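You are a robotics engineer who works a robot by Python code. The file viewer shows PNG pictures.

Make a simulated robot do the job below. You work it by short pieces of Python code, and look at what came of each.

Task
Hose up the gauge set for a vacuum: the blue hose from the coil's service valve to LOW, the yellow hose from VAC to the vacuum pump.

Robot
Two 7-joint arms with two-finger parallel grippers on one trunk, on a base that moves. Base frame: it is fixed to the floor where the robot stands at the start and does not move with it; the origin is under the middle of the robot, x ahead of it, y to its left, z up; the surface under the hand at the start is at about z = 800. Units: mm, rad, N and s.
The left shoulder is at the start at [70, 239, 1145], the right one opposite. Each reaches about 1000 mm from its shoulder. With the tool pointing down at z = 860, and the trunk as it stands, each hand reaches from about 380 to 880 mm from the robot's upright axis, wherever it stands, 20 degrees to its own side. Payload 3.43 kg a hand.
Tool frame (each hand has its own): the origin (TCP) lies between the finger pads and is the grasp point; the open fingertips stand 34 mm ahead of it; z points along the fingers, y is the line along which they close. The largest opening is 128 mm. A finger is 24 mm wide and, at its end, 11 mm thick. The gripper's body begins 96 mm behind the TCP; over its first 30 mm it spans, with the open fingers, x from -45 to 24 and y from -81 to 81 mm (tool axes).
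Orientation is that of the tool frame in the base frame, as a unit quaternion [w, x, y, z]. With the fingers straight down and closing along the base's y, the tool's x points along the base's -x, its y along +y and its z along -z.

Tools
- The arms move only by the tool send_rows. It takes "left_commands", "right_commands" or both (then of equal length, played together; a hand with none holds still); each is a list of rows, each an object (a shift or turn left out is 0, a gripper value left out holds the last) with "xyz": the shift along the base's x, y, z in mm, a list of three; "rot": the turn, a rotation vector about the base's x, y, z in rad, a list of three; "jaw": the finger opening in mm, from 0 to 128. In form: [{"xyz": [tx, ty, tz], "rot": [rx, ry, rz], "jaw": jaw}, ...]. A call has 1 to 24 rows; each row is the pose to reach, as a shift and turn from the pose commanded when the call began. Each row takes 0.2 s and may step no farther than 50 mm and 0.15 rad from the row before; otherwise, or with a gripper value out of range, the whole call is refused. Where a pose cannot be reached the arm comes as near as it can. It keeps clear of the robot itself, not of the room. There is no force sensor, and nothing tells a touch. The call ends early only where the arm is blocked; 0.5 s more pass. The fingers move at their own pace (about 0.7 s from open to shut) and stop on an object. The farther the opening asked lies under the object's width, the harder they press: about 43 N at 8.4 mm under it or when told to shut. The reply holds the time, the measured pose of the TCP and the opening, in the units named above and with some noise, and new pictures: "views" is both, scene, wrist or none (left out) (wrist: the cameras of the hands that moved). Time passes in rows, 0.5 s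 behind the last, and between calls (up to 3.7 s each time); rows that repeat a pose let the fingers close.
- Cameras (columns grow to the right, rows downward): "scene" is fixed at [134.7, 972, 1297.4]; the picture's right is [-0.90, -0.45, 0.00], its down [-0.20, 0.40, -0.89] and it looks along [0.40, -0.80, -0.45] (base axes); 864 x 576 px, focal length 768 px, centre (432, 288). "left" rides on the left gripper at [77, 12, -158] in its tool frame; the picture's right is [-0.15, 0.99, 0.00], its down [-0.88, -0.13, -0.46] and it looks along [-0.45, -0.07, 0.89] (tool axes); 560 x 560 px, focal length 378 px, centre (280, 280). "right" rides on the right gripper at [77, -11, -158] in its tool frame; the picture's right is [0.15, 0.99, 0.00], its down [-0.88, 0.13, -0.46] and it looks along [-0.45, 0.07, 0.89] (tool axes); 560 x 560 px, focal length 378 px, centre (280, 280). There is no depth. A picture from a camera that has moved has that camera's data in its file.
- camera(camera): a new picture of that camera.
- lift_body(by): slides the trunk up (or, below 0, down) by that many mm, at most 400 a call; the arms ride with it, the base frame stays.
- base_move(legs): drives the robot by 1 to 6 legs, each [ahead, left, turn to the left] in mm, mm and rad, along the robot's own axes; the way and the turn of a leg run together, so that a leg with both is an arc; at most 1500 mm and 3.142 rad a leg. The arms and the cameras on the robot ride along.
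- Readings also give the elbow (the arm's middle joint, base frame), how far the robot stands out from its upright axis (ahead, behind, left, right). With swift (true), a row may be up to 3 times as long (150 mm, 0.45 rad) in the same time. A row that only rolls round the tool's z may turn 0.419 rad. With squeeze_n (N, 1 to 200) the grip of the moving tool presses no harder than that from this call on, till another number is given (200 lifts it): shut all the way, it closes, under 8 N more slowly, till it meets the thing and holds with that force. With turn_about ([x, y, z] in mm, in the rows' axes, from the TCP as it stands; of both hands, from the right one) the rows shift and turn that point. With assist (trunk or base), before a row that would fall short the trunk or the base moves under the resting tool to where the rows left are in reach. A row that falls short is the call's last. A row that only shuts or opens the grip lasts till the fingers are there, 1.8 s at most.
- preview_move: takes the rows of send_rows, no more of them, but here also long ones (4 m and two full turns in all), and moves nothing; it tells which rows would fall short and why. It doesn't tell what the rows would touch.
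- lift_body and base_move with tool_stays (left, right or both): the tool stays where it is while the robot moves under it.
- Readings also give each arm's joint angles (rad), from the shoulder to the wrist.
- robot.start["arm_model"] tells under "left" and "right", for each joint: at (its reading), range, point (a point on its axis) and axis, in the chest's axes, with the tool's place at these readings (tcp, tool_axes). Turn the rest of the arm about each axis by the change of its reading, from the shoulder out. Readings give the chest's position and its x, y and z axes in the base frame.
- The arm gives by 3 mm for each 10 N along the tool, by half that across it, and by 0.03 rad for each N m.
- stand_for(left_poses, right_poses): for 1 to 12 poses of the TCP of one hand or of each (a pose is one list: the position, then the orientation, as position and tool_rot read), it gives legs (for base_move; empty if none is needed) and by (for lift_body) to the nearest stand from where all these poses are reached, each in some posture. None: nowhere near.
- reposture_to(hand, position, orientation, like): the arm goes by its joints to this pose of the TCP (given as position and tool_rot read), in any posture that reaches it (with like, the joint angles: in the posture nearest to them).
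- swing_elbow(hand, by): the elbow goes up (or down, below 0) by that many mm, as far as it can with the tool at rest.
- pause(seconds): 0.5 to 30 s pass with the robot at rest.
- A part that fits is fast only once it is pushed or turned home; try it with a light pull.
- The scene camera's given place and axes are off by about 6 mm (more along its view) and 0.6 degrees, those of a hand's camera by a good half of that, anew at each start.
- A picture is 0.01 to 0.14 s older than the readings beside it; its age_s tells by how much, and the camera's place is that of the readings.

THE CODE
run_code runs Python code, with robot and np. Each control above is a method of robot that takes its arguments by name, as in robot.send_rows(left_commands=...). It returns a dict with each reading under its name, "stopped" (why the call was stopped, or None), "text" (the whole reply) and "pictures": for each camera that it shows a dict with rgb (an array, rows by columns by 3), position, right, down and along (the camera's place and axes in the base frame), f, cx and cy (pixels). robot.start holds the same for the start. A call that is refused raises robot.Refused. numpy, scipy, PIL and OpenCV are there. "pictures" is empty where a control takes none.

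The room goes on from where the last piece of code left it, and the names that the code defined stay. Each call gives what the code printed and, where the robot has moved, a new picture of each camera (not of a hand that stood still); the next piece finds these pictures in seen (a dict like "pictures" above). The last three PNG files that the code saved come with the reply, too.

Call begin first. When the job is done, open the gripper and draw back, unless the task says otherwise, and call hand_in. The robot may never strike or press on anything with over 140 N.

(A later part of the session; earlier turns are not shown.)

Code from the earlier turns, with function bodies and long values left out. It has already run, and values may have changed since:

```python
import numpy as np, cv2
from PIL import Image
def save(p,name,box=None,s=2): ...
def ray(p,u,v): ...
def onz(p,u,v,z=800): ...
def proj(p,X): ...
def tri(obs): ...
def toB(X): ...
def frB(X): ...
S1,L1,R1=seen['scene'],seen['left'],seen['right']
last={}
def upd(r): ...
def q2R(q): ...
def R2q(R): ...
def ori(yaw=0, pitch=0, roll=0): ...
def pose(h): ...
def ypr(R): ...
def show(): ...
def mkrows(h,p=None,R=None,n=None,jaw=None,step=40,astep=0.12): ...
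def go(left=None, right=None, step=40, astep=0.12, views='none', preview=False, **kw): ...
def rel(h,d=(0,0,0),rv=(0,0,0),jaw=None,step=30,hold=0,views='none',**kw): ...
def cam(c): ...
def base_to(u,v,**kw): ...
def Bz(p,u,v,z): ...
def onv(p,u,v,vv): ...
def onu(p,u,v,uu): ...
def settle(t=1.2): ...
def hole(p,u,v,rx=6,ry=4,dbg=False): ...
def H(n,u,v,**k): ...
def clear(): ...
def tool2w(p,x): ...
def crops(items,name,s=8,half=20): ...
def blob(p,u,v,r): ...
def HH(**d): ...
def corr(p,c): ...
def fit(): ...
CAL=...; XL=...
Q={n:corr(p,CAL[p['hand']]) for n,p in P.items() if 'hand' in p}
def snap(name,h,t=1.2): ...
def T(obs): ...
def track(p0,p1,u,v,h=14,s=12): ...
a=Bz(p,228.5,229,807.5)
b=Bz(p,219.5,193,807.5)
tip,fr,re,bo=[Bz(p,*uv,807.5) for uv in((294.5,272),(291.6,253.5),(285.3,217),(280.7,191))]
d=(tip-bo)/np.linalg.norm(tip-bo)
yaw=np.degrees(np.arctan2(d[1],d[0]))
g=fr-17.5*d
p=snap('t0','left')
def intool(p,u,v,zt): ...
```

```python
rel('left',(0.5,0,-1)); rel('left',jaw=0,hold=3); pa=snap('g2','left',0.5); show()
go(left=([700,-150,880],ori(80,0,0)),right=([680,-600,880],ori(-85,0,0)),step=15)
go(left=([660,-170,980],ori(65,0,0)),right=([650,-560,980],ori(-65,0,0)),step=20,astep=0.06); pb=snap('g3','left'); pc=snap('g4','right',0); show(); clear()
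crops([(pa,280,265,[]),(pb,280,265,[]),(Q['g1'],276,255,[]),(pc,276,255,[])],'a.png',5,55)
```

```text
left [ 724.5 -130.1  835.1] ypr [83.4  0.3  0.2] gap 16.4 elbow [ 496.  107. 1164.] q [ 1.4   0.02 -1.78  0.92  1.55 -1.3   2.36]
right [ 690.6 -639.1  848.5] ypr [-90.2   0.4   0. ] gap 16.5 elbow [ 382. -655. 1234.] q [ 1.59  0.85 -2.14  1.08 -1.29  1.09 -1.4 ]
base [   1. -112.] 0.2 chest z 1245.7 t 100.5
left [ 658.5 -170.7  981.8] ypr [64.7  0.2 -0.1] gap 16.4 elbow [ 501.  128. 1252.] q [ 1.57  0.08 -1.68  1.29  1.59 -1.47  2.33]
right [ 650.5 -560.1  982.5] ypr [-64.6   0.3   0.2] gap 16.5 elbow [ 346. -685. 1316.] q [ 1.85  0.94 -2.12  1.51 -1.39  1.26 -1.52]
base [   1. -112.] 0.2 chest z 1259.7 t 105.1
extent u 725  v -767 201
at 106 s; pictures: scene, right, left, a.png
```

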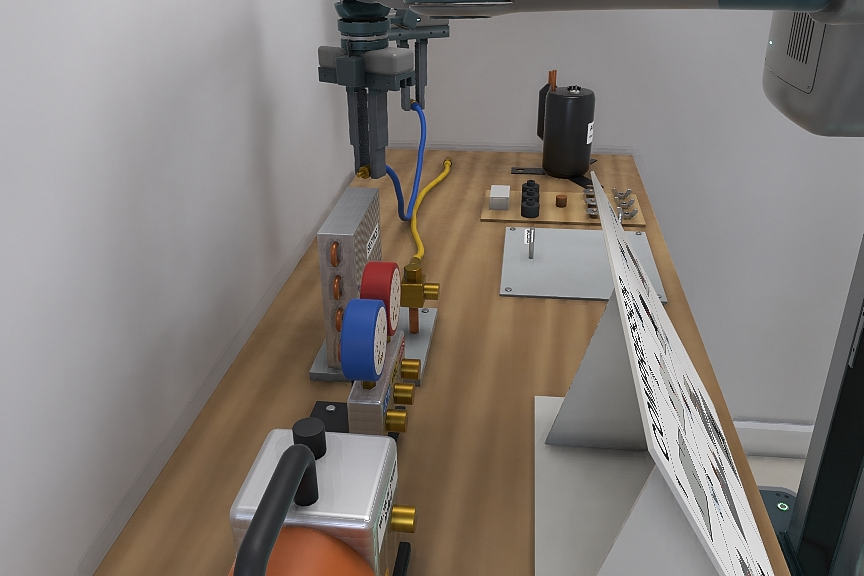

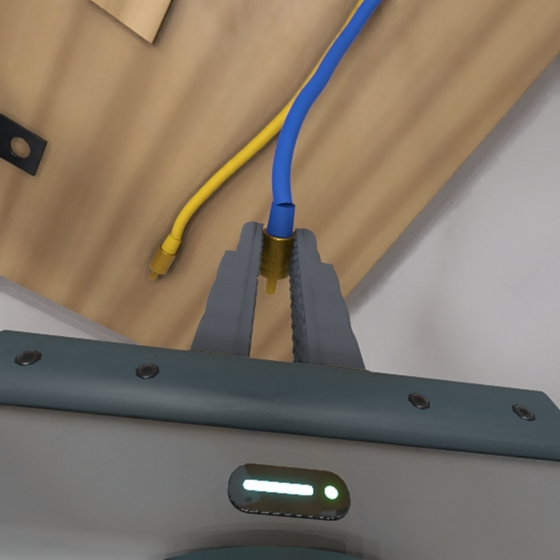

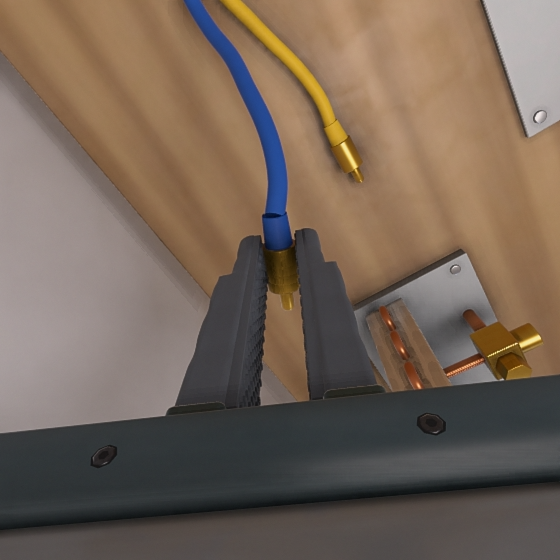

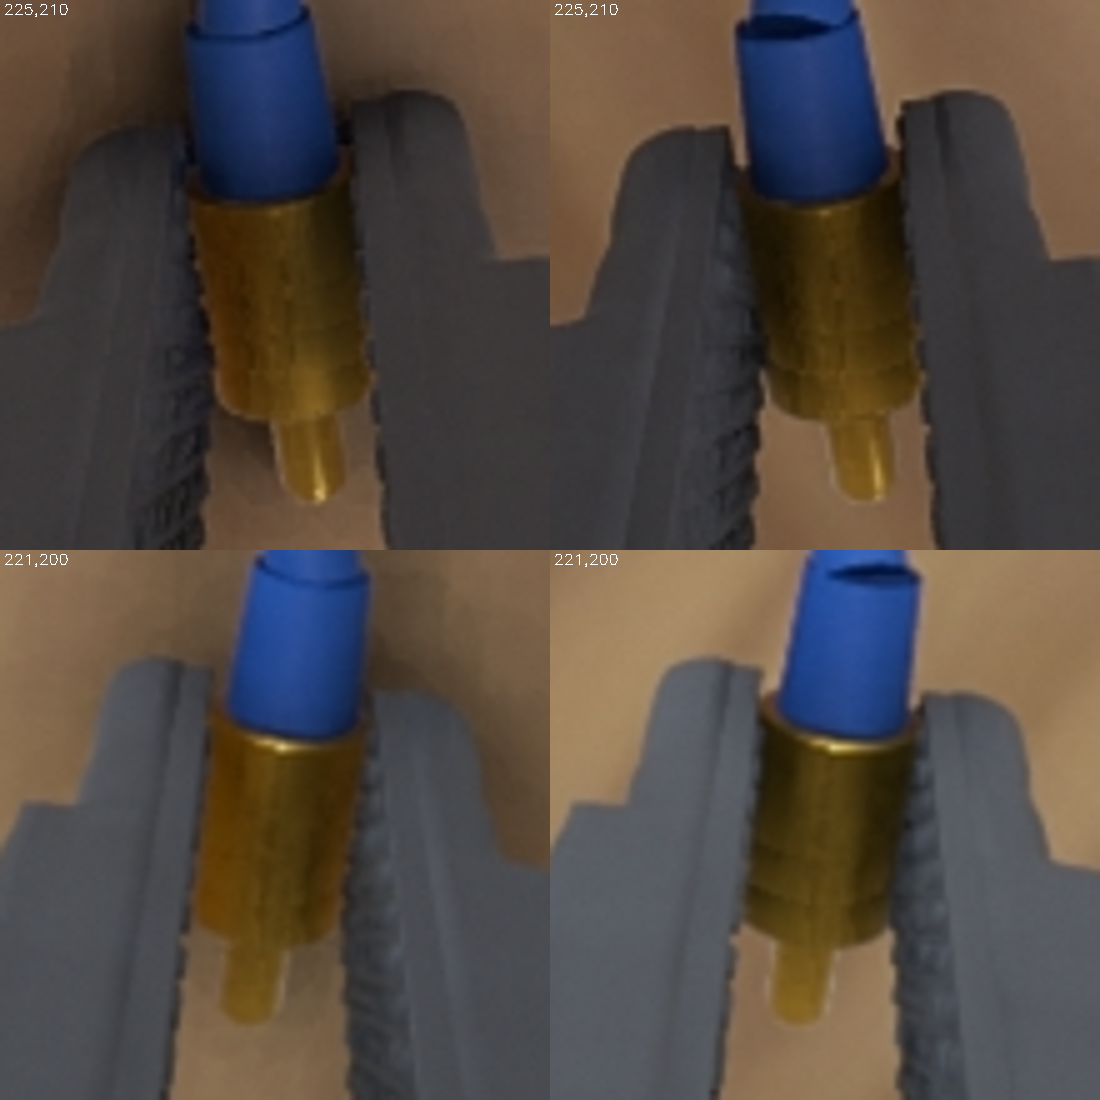

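```python
upd(robot.lift_body(by=100)); settle(0.5); show()
go(left=([600,-120,1110],ori(40,0,0)),right=([600,-470,1110],ori(-40,0,0)),step=25,astep=0.08); settle(0.5); clear()
go(left=([545,-40,1120],ori(0,0,0)),right=([545,-350,1120],ori(0,0,0)),step=20,astep=0.07); settle(); show(); clear()
```

```text
left [ 658.  -170.6 1079.4] ypr [64.5  0.2  0. ] gap 16.4 elbow [ 504.  134. 1353.] q [ 1.57  0.09 -1.68  1.3   1.6  -1.46  2.33]
right [ 649.8 -560.6 1082.7] ypr [-64.3   0.2   0.2] gap 16.5 elbow [ 344. -680. 1419.] q [ 1.86  0.94 -2.13  1.51 -1.38  1.26 -1.52]
base [   1. -112.] 0.2 chest z 1357.4 t 108.1
extent u 659  v -764 266
left [ 545.1  -38.4 1121.3] ypr [0.4 0.  0.2] gap 16.4 elbow [ 467.  292. 1382.] q [ 1.62  0.47 -1.65  1.93  1.59 -1.5   1.47]
right [ 544.4 -347.9 1117.4] ypr [-0.3 -0.3  0.2] gap 16.5 elbow [ 386. -630. 1455.] q [ 1.9   0.78 -2.04  2.03 -1.46  1.26 -1.96]
base [   1. -112.] 0.2 chest z 1364.5 t 115.0
extent u 594  v -716 356
at 115 s; pictures: scene, right, left
```

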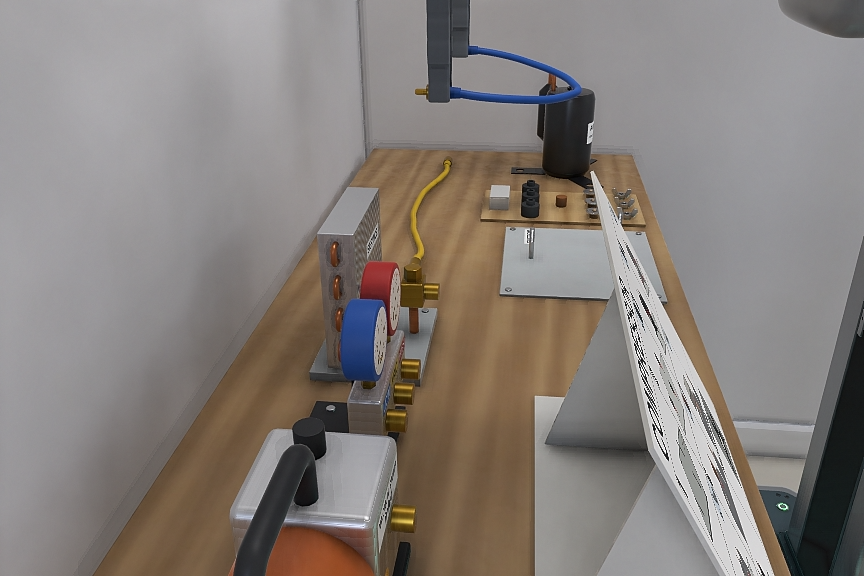

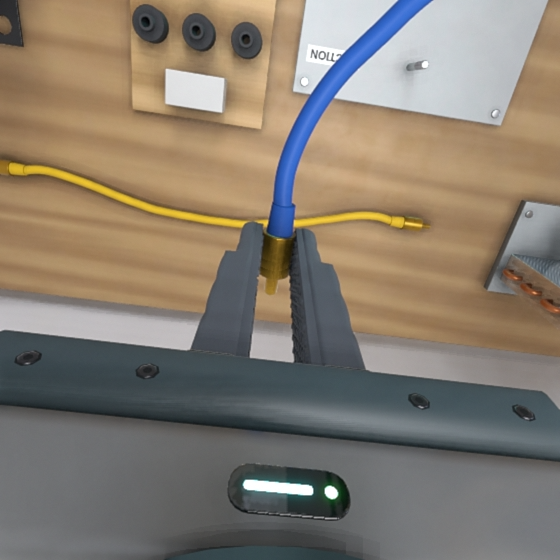

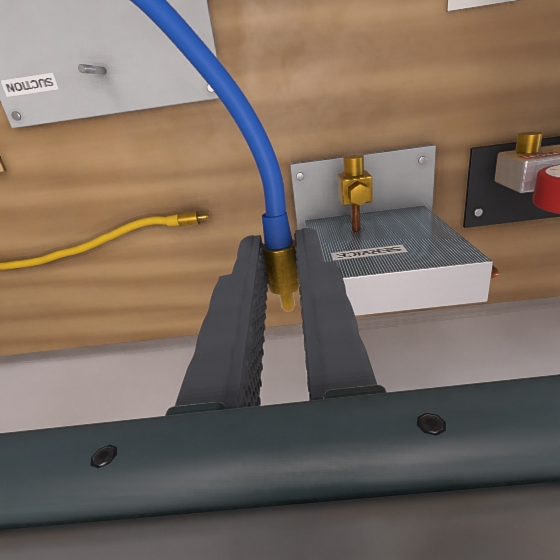

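```python
s=seen['scene']; Sc=corr(s,CAL['scene'])
print('loop apex',onv(Sc,579,88,-195),'gusset apex',onv(Sc,612,290,237),'gusset foot',onv(Sc,545,444,237),'board top',onv(Sc,592,172,146))
go(left=([605,-20,1120],ori(10,0,0)),right=([605,-370,1120],ori(-5,0,0)),step=20,astep=0.07); settle(); show(); clear()
s=snap('s','scene',0)
save(s,'a.png',(300,0,700,250),2.5)
```

```text
loop apex [ 373.074 -195.    1069.205] gusset apex [359.71  237.    983.515] gusset foot [409.12 237.   806.84] board top [ 378.083  146.    1063.389]
left [ 603.9  -19.6 1121.8] ypr [ 9.8 -0.3 -0.2] gap 16.4 elbow [ 471.  292. 1378.] q [ 1.61  0.47 -1.64  1.74  1.59 -1.51  1.44]
right [ 604.8 -370.5 1120.6] ypr [-4.8  0.3 -0.4] gap 16.5 elbow [ 398. -625. 1451.] q [ 1.87  0.76 -2.02  1.83 -1.43  1.29 -2.05]
base [   1. -112.] 0.2 chest z 1364.5 t 118.2
extent u 654  v -710 359
at 118 s; pictures: scene, right, left, a.png
```

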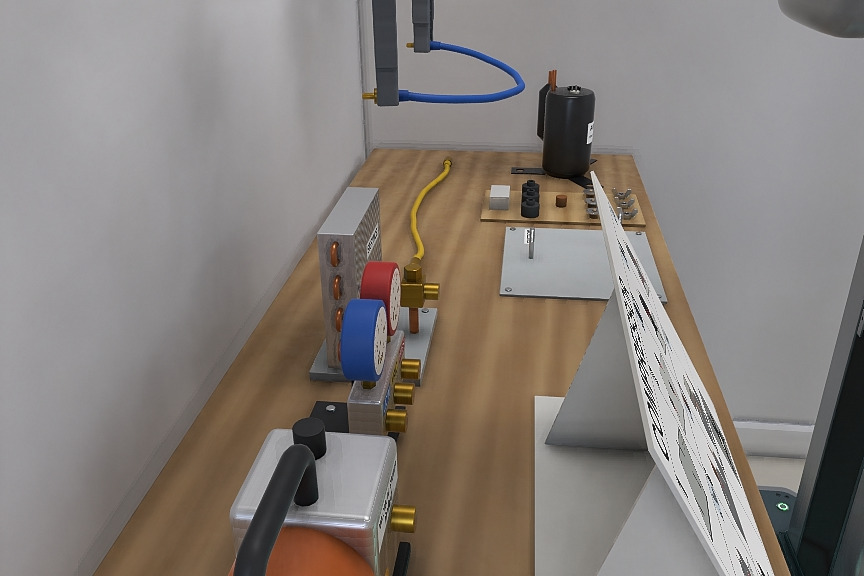

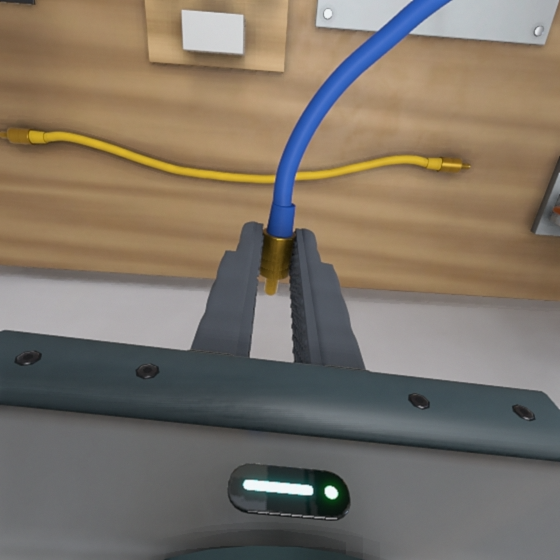

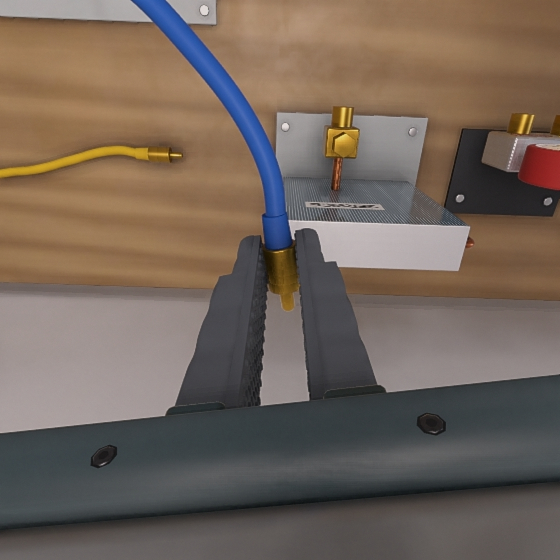

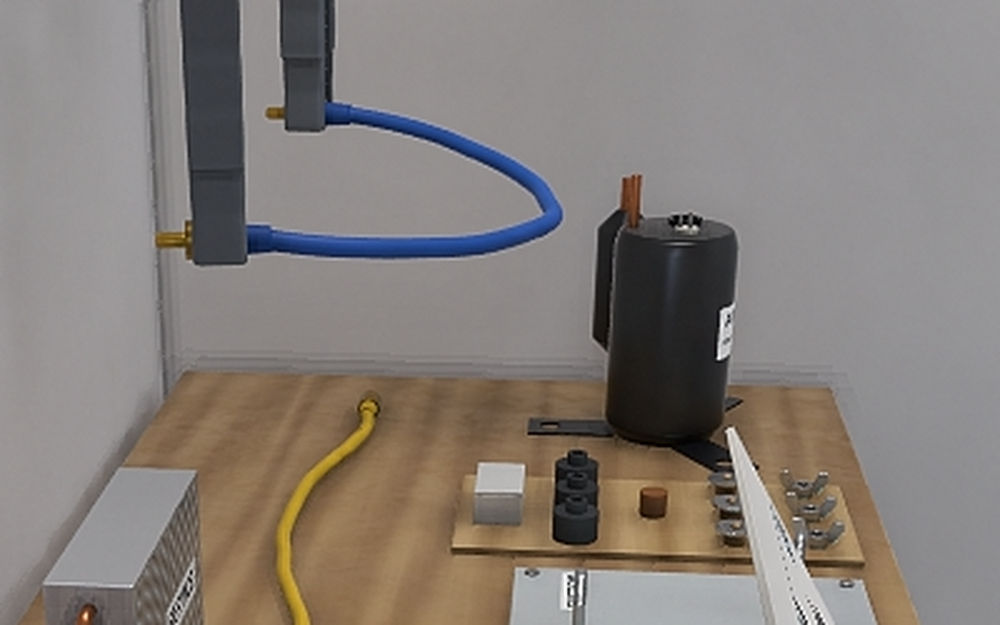

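```python
for z in(0,30,300): print(z,Bz(L1,352,0,z),Bz(L1,407,122,z),'|',Bz(R1,505,0,z),Bz(R1,507,148,z), '| inner',Bz(L1,378,0,z),Bz(L1,418,120,z),Bz(R1,525,0,z),Bz(R1,526,150,z))
a=Image.fromarray(L1['rgb']).crop((280,0,560,320)).resize((700,800),Image.LANCZOS); b=Image.fromarray(R1['rgb']).crop((280,0,560,320)).resize((700,800),Image.LANCZOS)
im=np.hstack([np.array(a),np.array(b)]); Image.fromarray((255*(im/255.)**0.6).astype(np.uint8)).save('a.png')
```

```text
0 [-55.1 585.3   0. ] [302.2 745.2   0. ] | [-145.9  539.6    0. ] [246.8 715.9   0. ] | inner [-43.9 660.5   0. ] [301.4 781.2   0. ] [-154.3  597.7    0. ] [243.7 783.3   0. ]
30 [-50.8 580.   30. ] [298.6 736.3  30. ] | [-138.8  526.    30. ] [245.2 698.4  30. ] | inner [-39.8 653.4  30. ] [297.8 771.5  30. ] [-147.   582.8   30. ] [242.2 764.2  30. ]
300 [-12.3 531.7 300. ] [265.9 656.1 300. ] | [-75.  402.9 300. ] [231.2 540.3 300. ] | inner [ -3.6 590.1 300. ] [265.3 684.1 300. ] [-81.5 448.2 300. ] [228.8 592.9 300. ]
at 118 s; pictures: a.png
```

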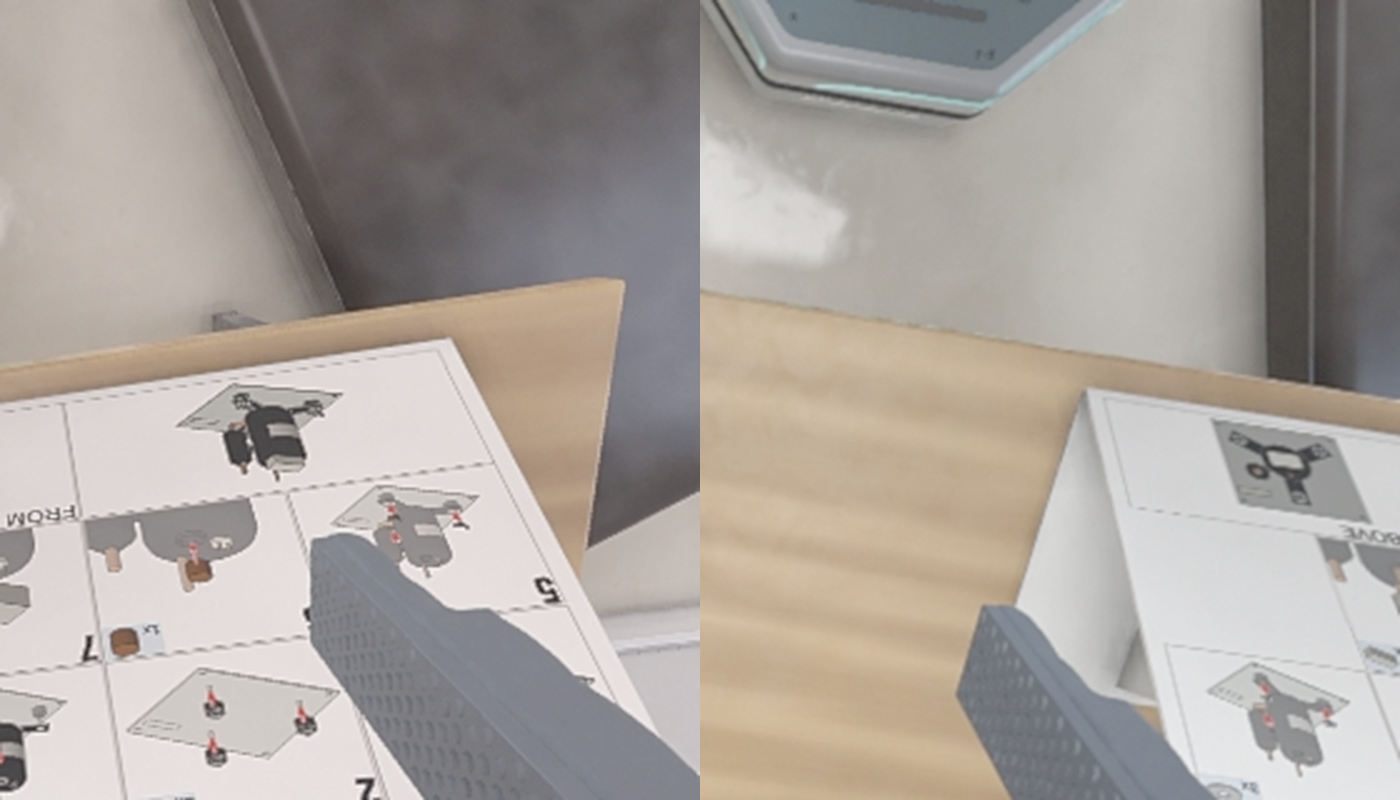

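```python
base_to(0,160); settle(); show(); clear()
```

```text
left [ 604.7  253.6 1118.6] ypr [ 9.5 -0.2 -0.4] gap 16.4 elbow [ 470.  568. 1374.] q [ 1.6   0.47 -1.63  1.75  1.59 -1.51  1.44]
right [ 603.7  -96.3 1121.2] ypr [-5.1  0.2 -0.1] gap 16.5 elbow [ 392. -353. 1451.] q [ 1.87  0.76 -2.02  1.83 -1.43  1.29 -2.05]
base [  2. 163.] 0.14 chest z 1365.3 t 121.8
extent u 655  v -435 635
at 122 s; pictures: scene, right, left
```

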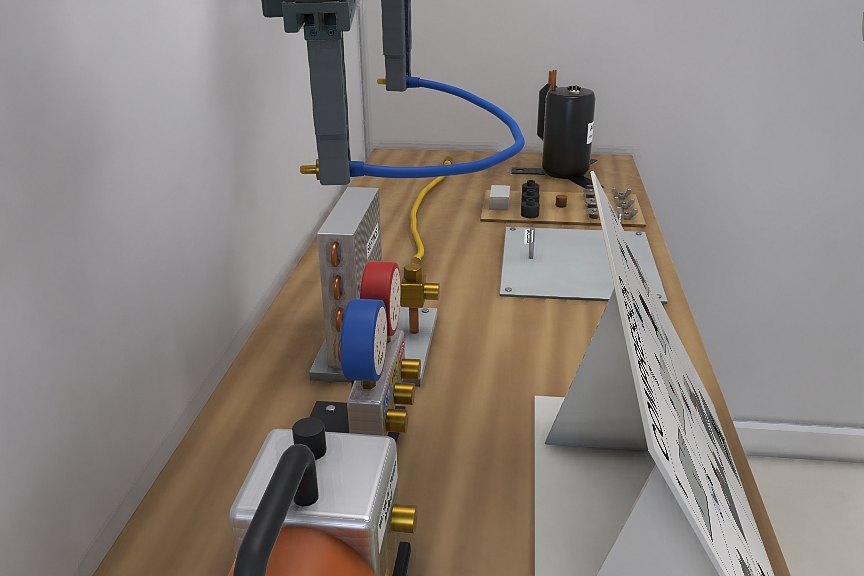

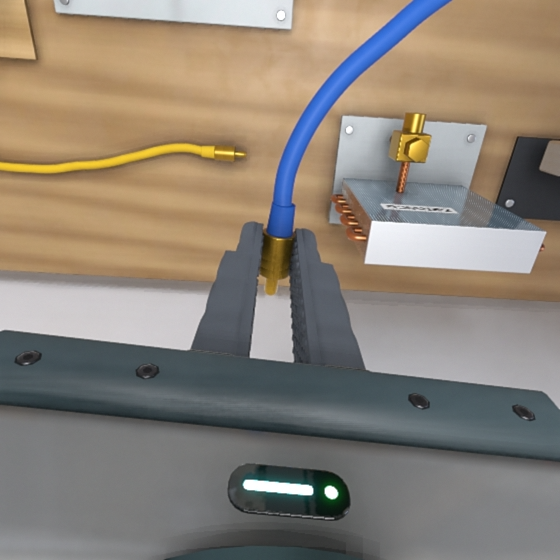

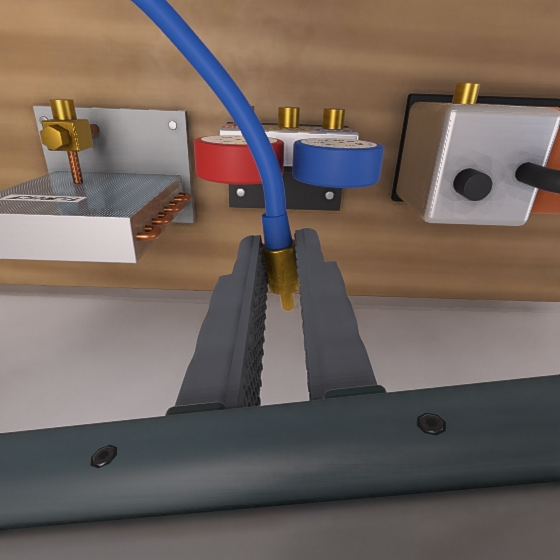

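```python
go(left=([610,320,1090],ori(30,0,0)),right=([510,-20,1020],ori(0,0,0)),step=20,astep=0.07)
go(left=([610,350,1070],ori(35,0,0)),right=([490,37,940],ori(0,0,0)),step=20,astep=0.07); p=snap('c0','right'); show(); clear()
s=snap('s','scene',0)
crops([(p,275,270,[proj(p,frB(XL['coil']))]),(s,450,280,[])],'a.png',6,60)
```

```text
left [ 610.7  351.2 1069.8] ypr [35.1  0.1  0.1] gap 16.4 elbow [ 430.  639. 1350.] q [ 1.52  0.66 -1.67  1.78  1.5  -1.45  1.74]
right [491.8  36.8 939.2] ypr [ 0.3 -0.1  0. ] gap 16.5 elbow [ 464. -257. 1341.] q [ 1.54  0.5  -2.11  2.02 -1.86  1.09 -1.55]
base [  2. 163.] 0.14 chest z 1369.4 t 126.9
extent u 667  v -338 712
at 127 s; pictures: scene, right, left, a.png
```

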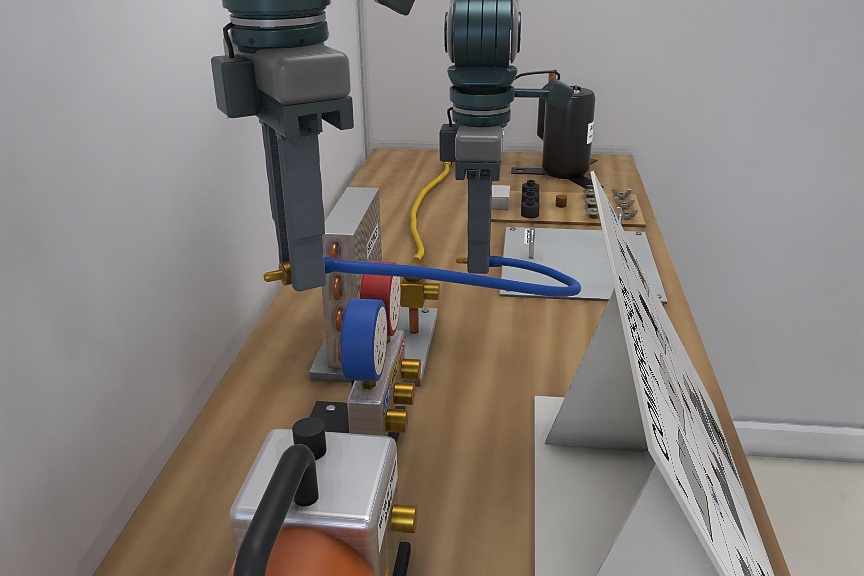

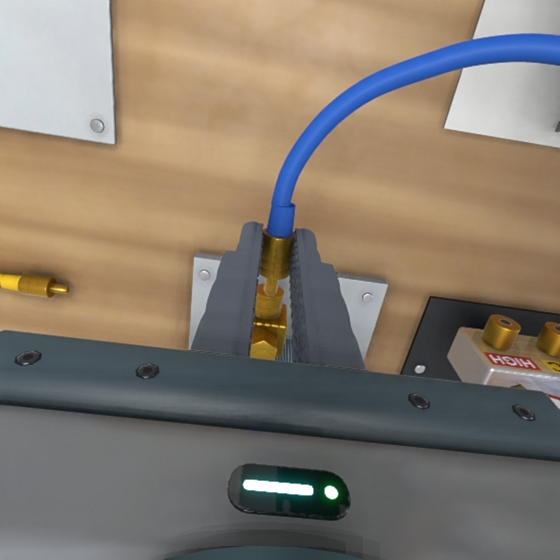

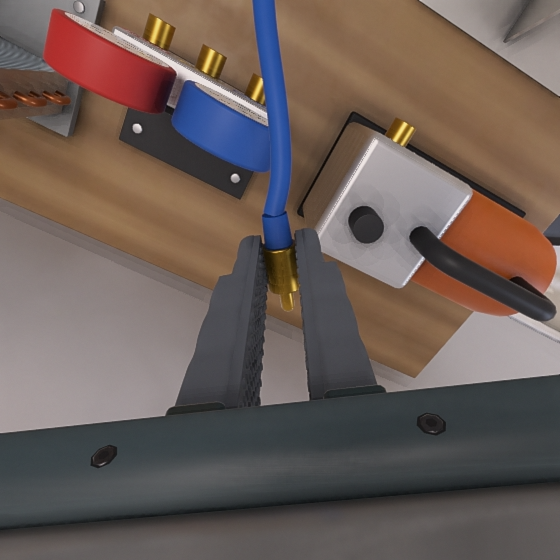

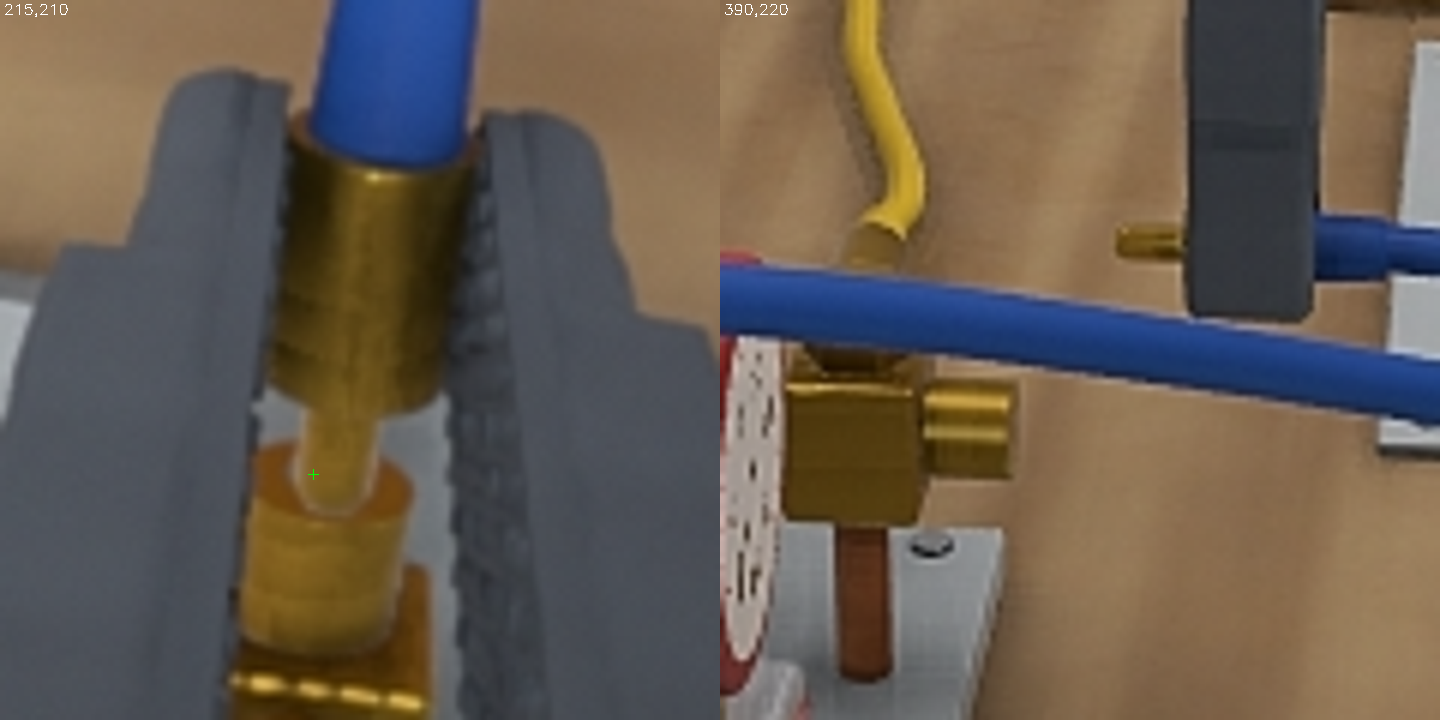

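```python
go(right=([500,38,899],ori(0,0,0)),step=15); p=snap('c1','right'); s=snap('cs1','scene',0); show()
def two(p,pu,pv,s,su,sv,name='a.png',mp=[],ms=[],hp=30,hs=20,size=720):
    ims=[]
    for q,u,v,h,m in((p,pu,pv,hp,mp),(s,su,sv,hs,ms)):
        k=size//(2*h); x0,y0=int(u)-h,int(v)-h
        im=np.array(Image.fromarray(q['rgb']).crop((x0,y0,x0+2*h,y0+2*h)).resize((size,size),Image.BICUBIC)); im=(255*(im/255.)**0.8).astype(np.uint8)
        for mm in m: cv2.drawMarker(im,(int((mm[0]-x0)*k),int((mm[1]-y0)*k)),(0,255,0),cv2.MARKER_CROSS,10,1)
        cv2.putText(im,f'{x0},{y0} x{k}',(3,14),0,0.5,(255,255,255),1); ims.append(im)
    Image.fromarray(np.hstack(ims)).save(name)
two(p,270,302,s,444,291)
```

```text
left [ 610.6  351.1 1070. ] ypr [35.1  0.2  0.2] gap 16.4 elbow [ 435.  640. 1349.] q [ 1.52  0.66 -1.67  1.78  1.5  -1.46  1.74]
right [499.2  37.2 900. ] ypr [ 0.1  0.2 -0.2] gap 16.5 elbow [ 461. -252. 1314.] q [ 1.47  0.48 -2.13  1.94 -1.92  1.05 -1.57]
base [  2. 163.] 0.14 chest z 1369.3 t 129.2
at 129 s; pictures: scene, right, a.png
```

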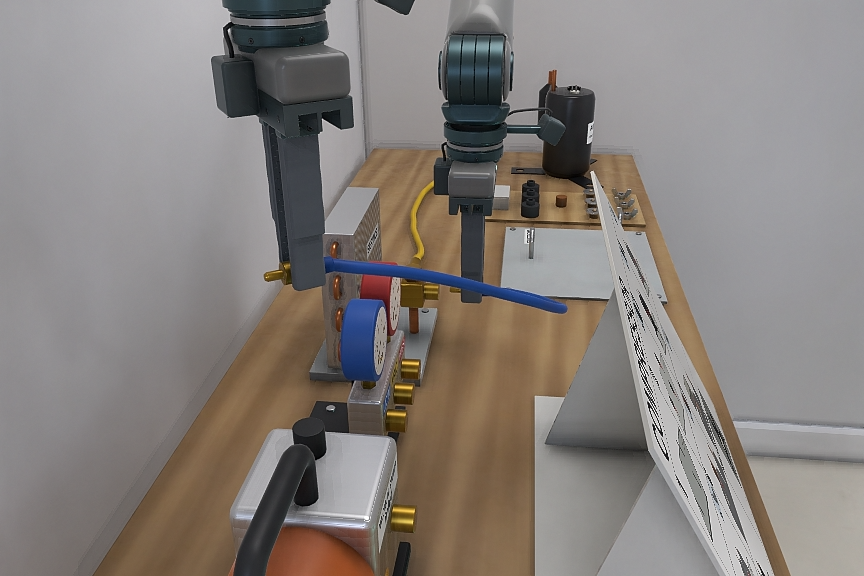

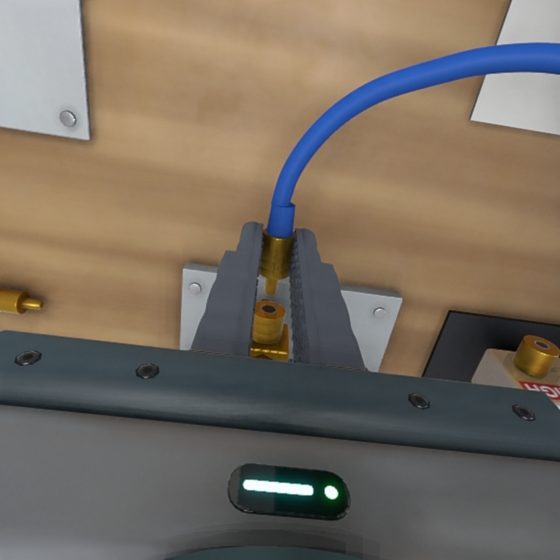

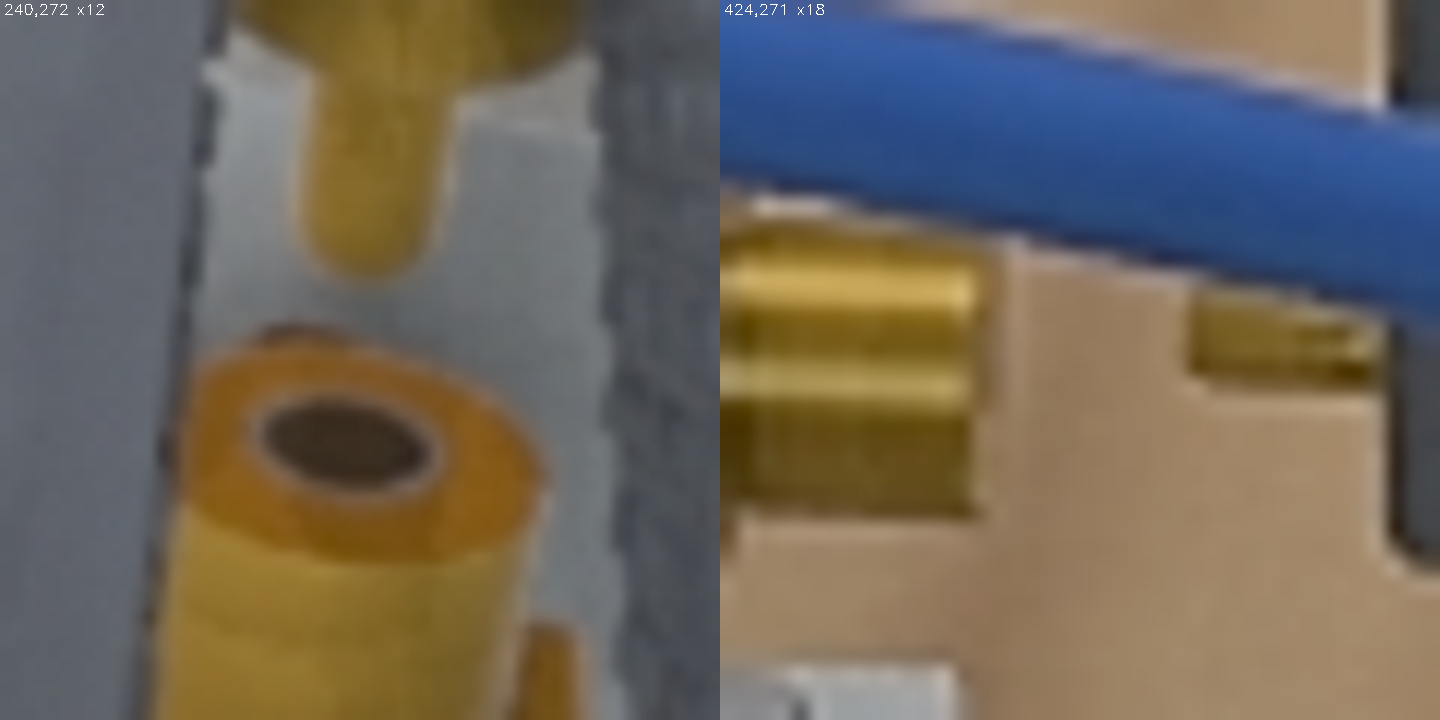

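```python
rel('left',(0,0,30)); p=snap('c1','right'); s=snap('cs1','scene',0); show()
hc=hole(p,268.3,308.3,11,7); print(hc)
Hh=T([(p,*hc),(s,438.7,291.7)]); Pp=T([(p,270.7,292.4),(s,450.1,289.6)]); print(Hh,Pp,Hh[0]-Pp[0])
t,R=p['tcp']; print('pin in tool',R.T@(Pp[0]-t))
two(p,270,302,s,444,291,mp=[hc,(270.7,292.4)],ms=[(438.7,291.7),(450.1,289.6)])
# port axis: valve port and base plate edges
print('base edge',Bz(p,183,264,810),Bz(p,403,297,810))
print(XL['D']-XL['C'])
```

```text
left [ 611.3  350.9 1100.7] ypr [35.1  0.1  0.1] gap 16.4 elbow [ 432.  636. 1364.] q [ 1.56  0.66 -1.64  1.79  1.54 -1.5   1.74]
right [499.1  37.2 900. ] ypr [-0.1  0.1 -0. ] gap 16.5 elbow [ 461. -252. 1314.] q [ 1.47  0.48 -2.13  1.94 -1.91  1.05 -1.57]
base [  2. 163.] 0.14 chest z 1369.4 t 131.1
(np.float64(268.9622756980304), np.float64(309.2118678653952))
(array([538.2,  37.2, 870.8]), [[-0.1, 0.5], [0.2, 0.1]]) (array([524.4,  36.5, 874.1]), [[-0.1, 0.3], [0.1, 0.0]]) [13.8  0.7 -3.3]
pin in tool [-25.245  -0.695  25.95 ]
base edge [544.8 -28.5 810. ] [549.2 142.9 810. ]
[  0.638 144.953  -0.099]
at 131 s; pictures: scene, left, a.png
```

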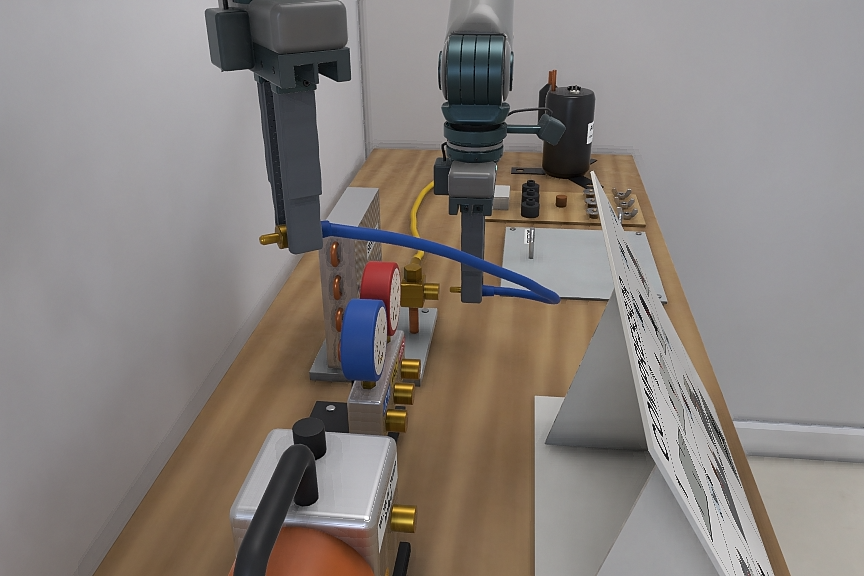

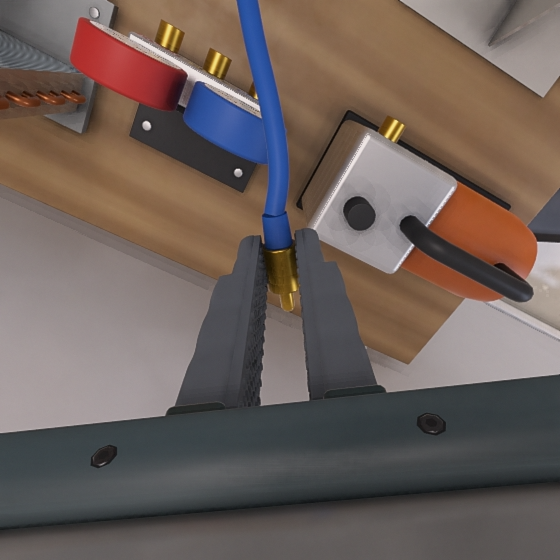

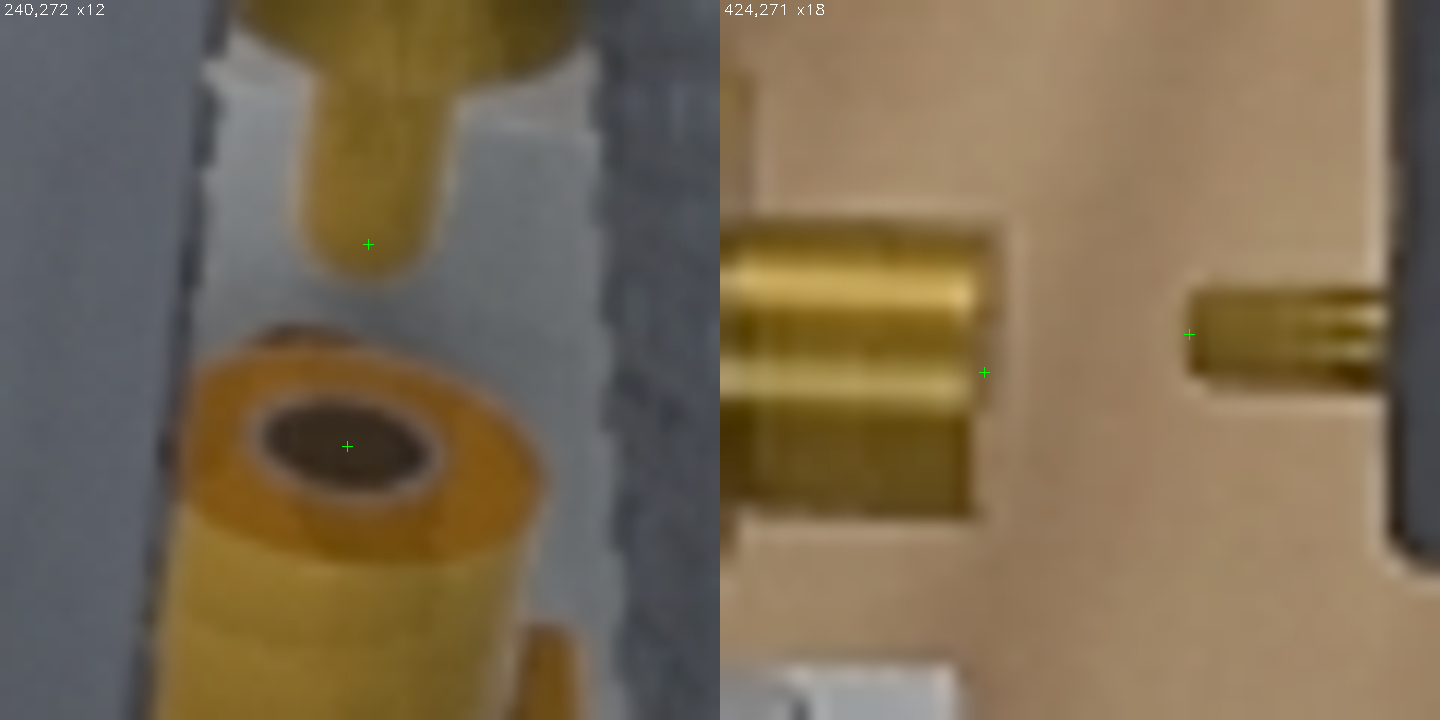

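```python
rel('right',(10,0.6,-3.1),step=5); p=snap('c2','right'); s=snap('cs2','scene',0); show()
two(p,270,295,s,444,291,mp=[(270.7,292.4)],ms=[(438.7,291.7)])
```

```text
left [ 611.3  350.9 1100.6] ypr [35.1  0.1  0.1] gap 16.4 elbow [ 432.  636. 1364.] q [ 1.56  0.66 -1.64  1.79  1.54 -1.5   1.74]
right [509.4  37.  895.8] ypr [-0.1  0.1 -0. ] gap 16.5 elbow [ 464. -249. 1313.] q [ 1.47  0.48 -2.12  1.9  -1.9   1.04 -1.6 ]
base [  2. 163.] 0.14 chest z 1369.3 t 133.3
at 133 s; pictures: scene, right, a.png
```

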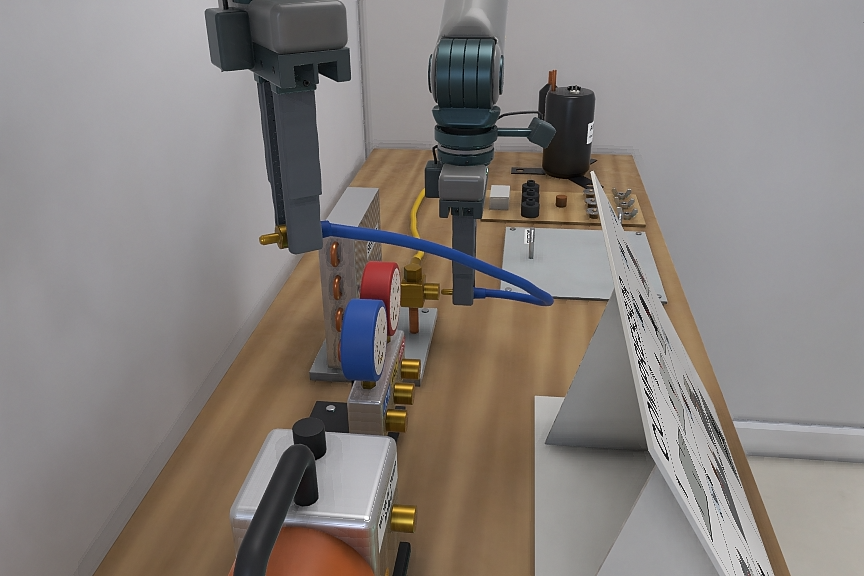

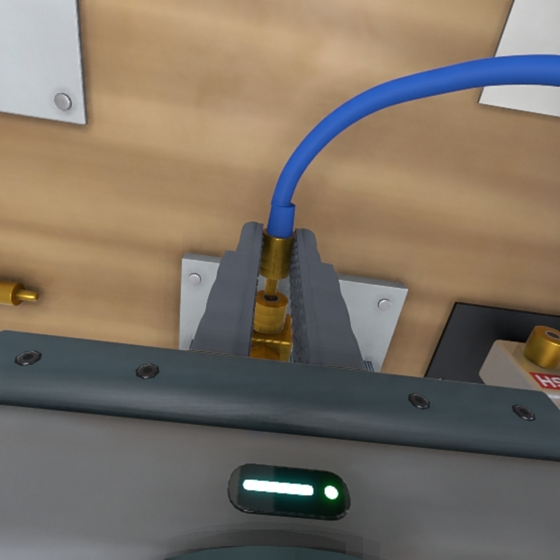

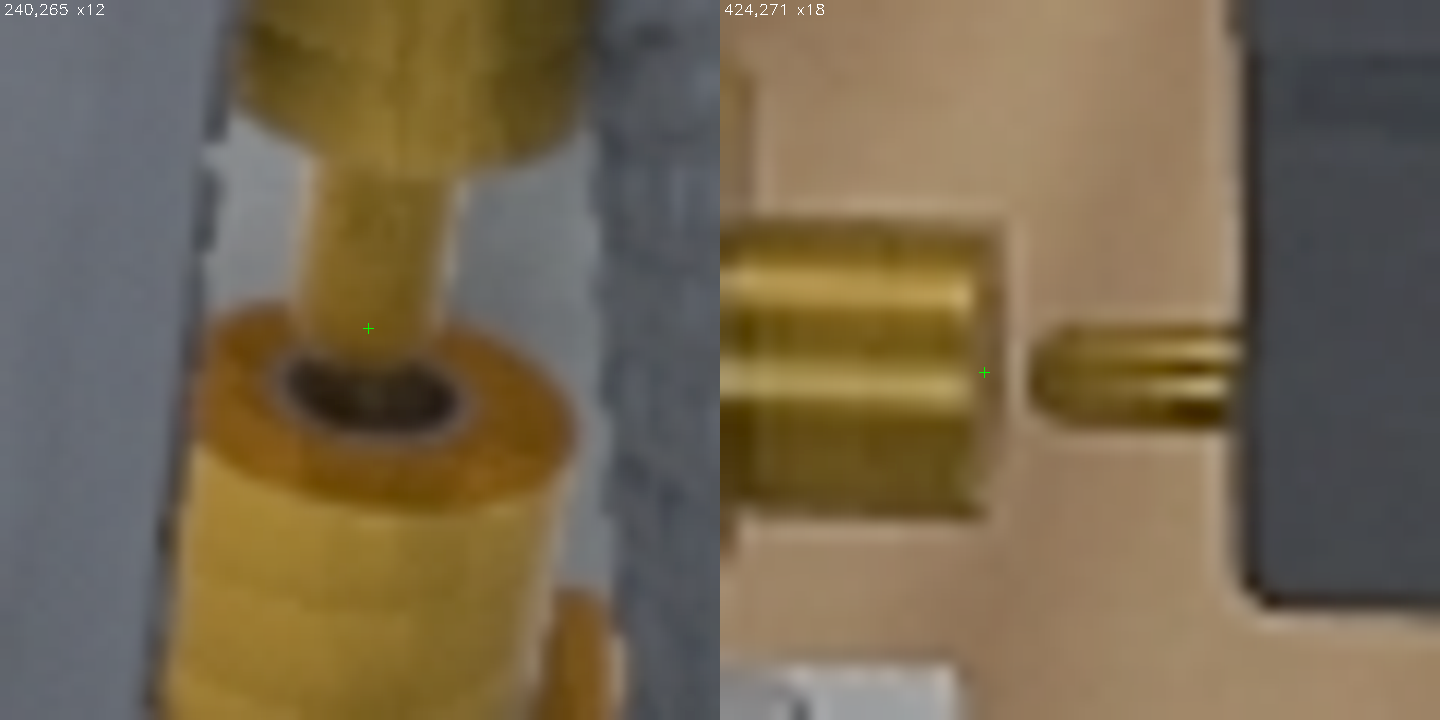

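```python
rel('right',(1,0.6,0.6)); rel('right',(7,0,0),step=2); p=snap('c3','right',0.8); s=snap('cs3','scene',0); show()
two(p,270,290,s,444,291)
```

```text
left [ 611.2  350.8 1100.7] ypr [35.1  0.1  0.1] gap 16.4 elbow [ 432.  636. 1364.] q [ 1.56  0.66 -1.64  1.79  1.54 -1.5   1.74]
right [515.5  37.4 895.9] ypr [-0.1 -0.  -0.1] gap 16.5 elbow [ 462. -247. 1313.] q [ 1.47  0.47 -2.12  1.88 -1.87  1.04 -1.62]
base [  2. 163.] 0.14 chest z 1369.3 t 135.8
at 136 s; pictures: scene, right, a.png
```

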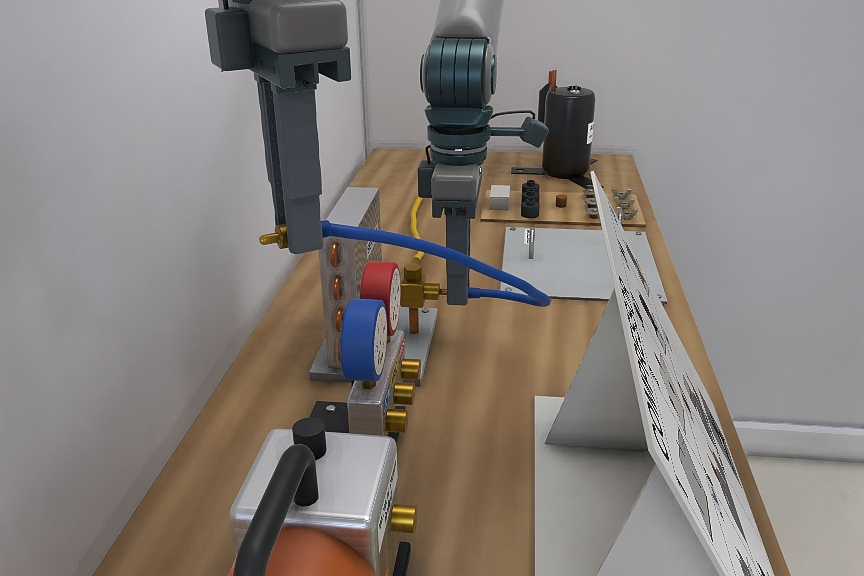

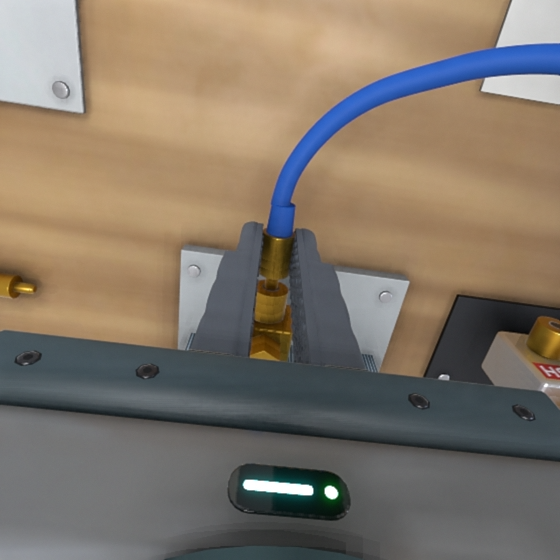

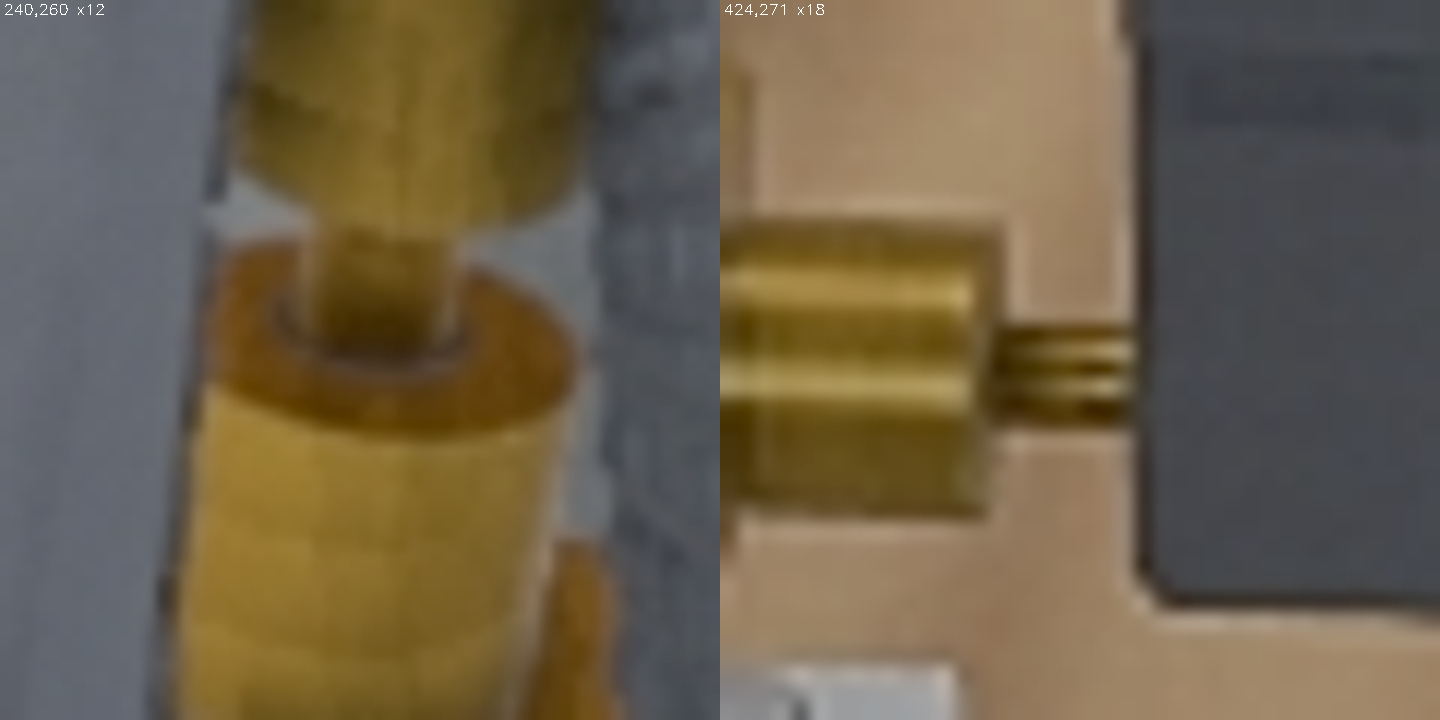

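```python
for i in range(4):
    rel('right',(3,0,0),step=1.5); settle(0.5); print(pose('right')[0],ypr(pose('right')[1]),last['right_finger_gap'])
p=snap('c4','right',0); s=snap('cs4','scene',0)
two(p,272,275,s,444,291,hp=45)
```

```text
[518.935  37.245 896.4  ] [-0.061  0.094 -0.132] 16.5
[520.018  35.803 894.7  ] [-0.061 -0.132 -0.094] 16.5
[520.521  37.534 896.2  ] [-0.062 -0.377 -0.168] 16.5
[524.586  38.541 896.7  ] [-0.175 -0.283 -0.301] 16.5
at 141 s; pictures: scene, right, a.png
```

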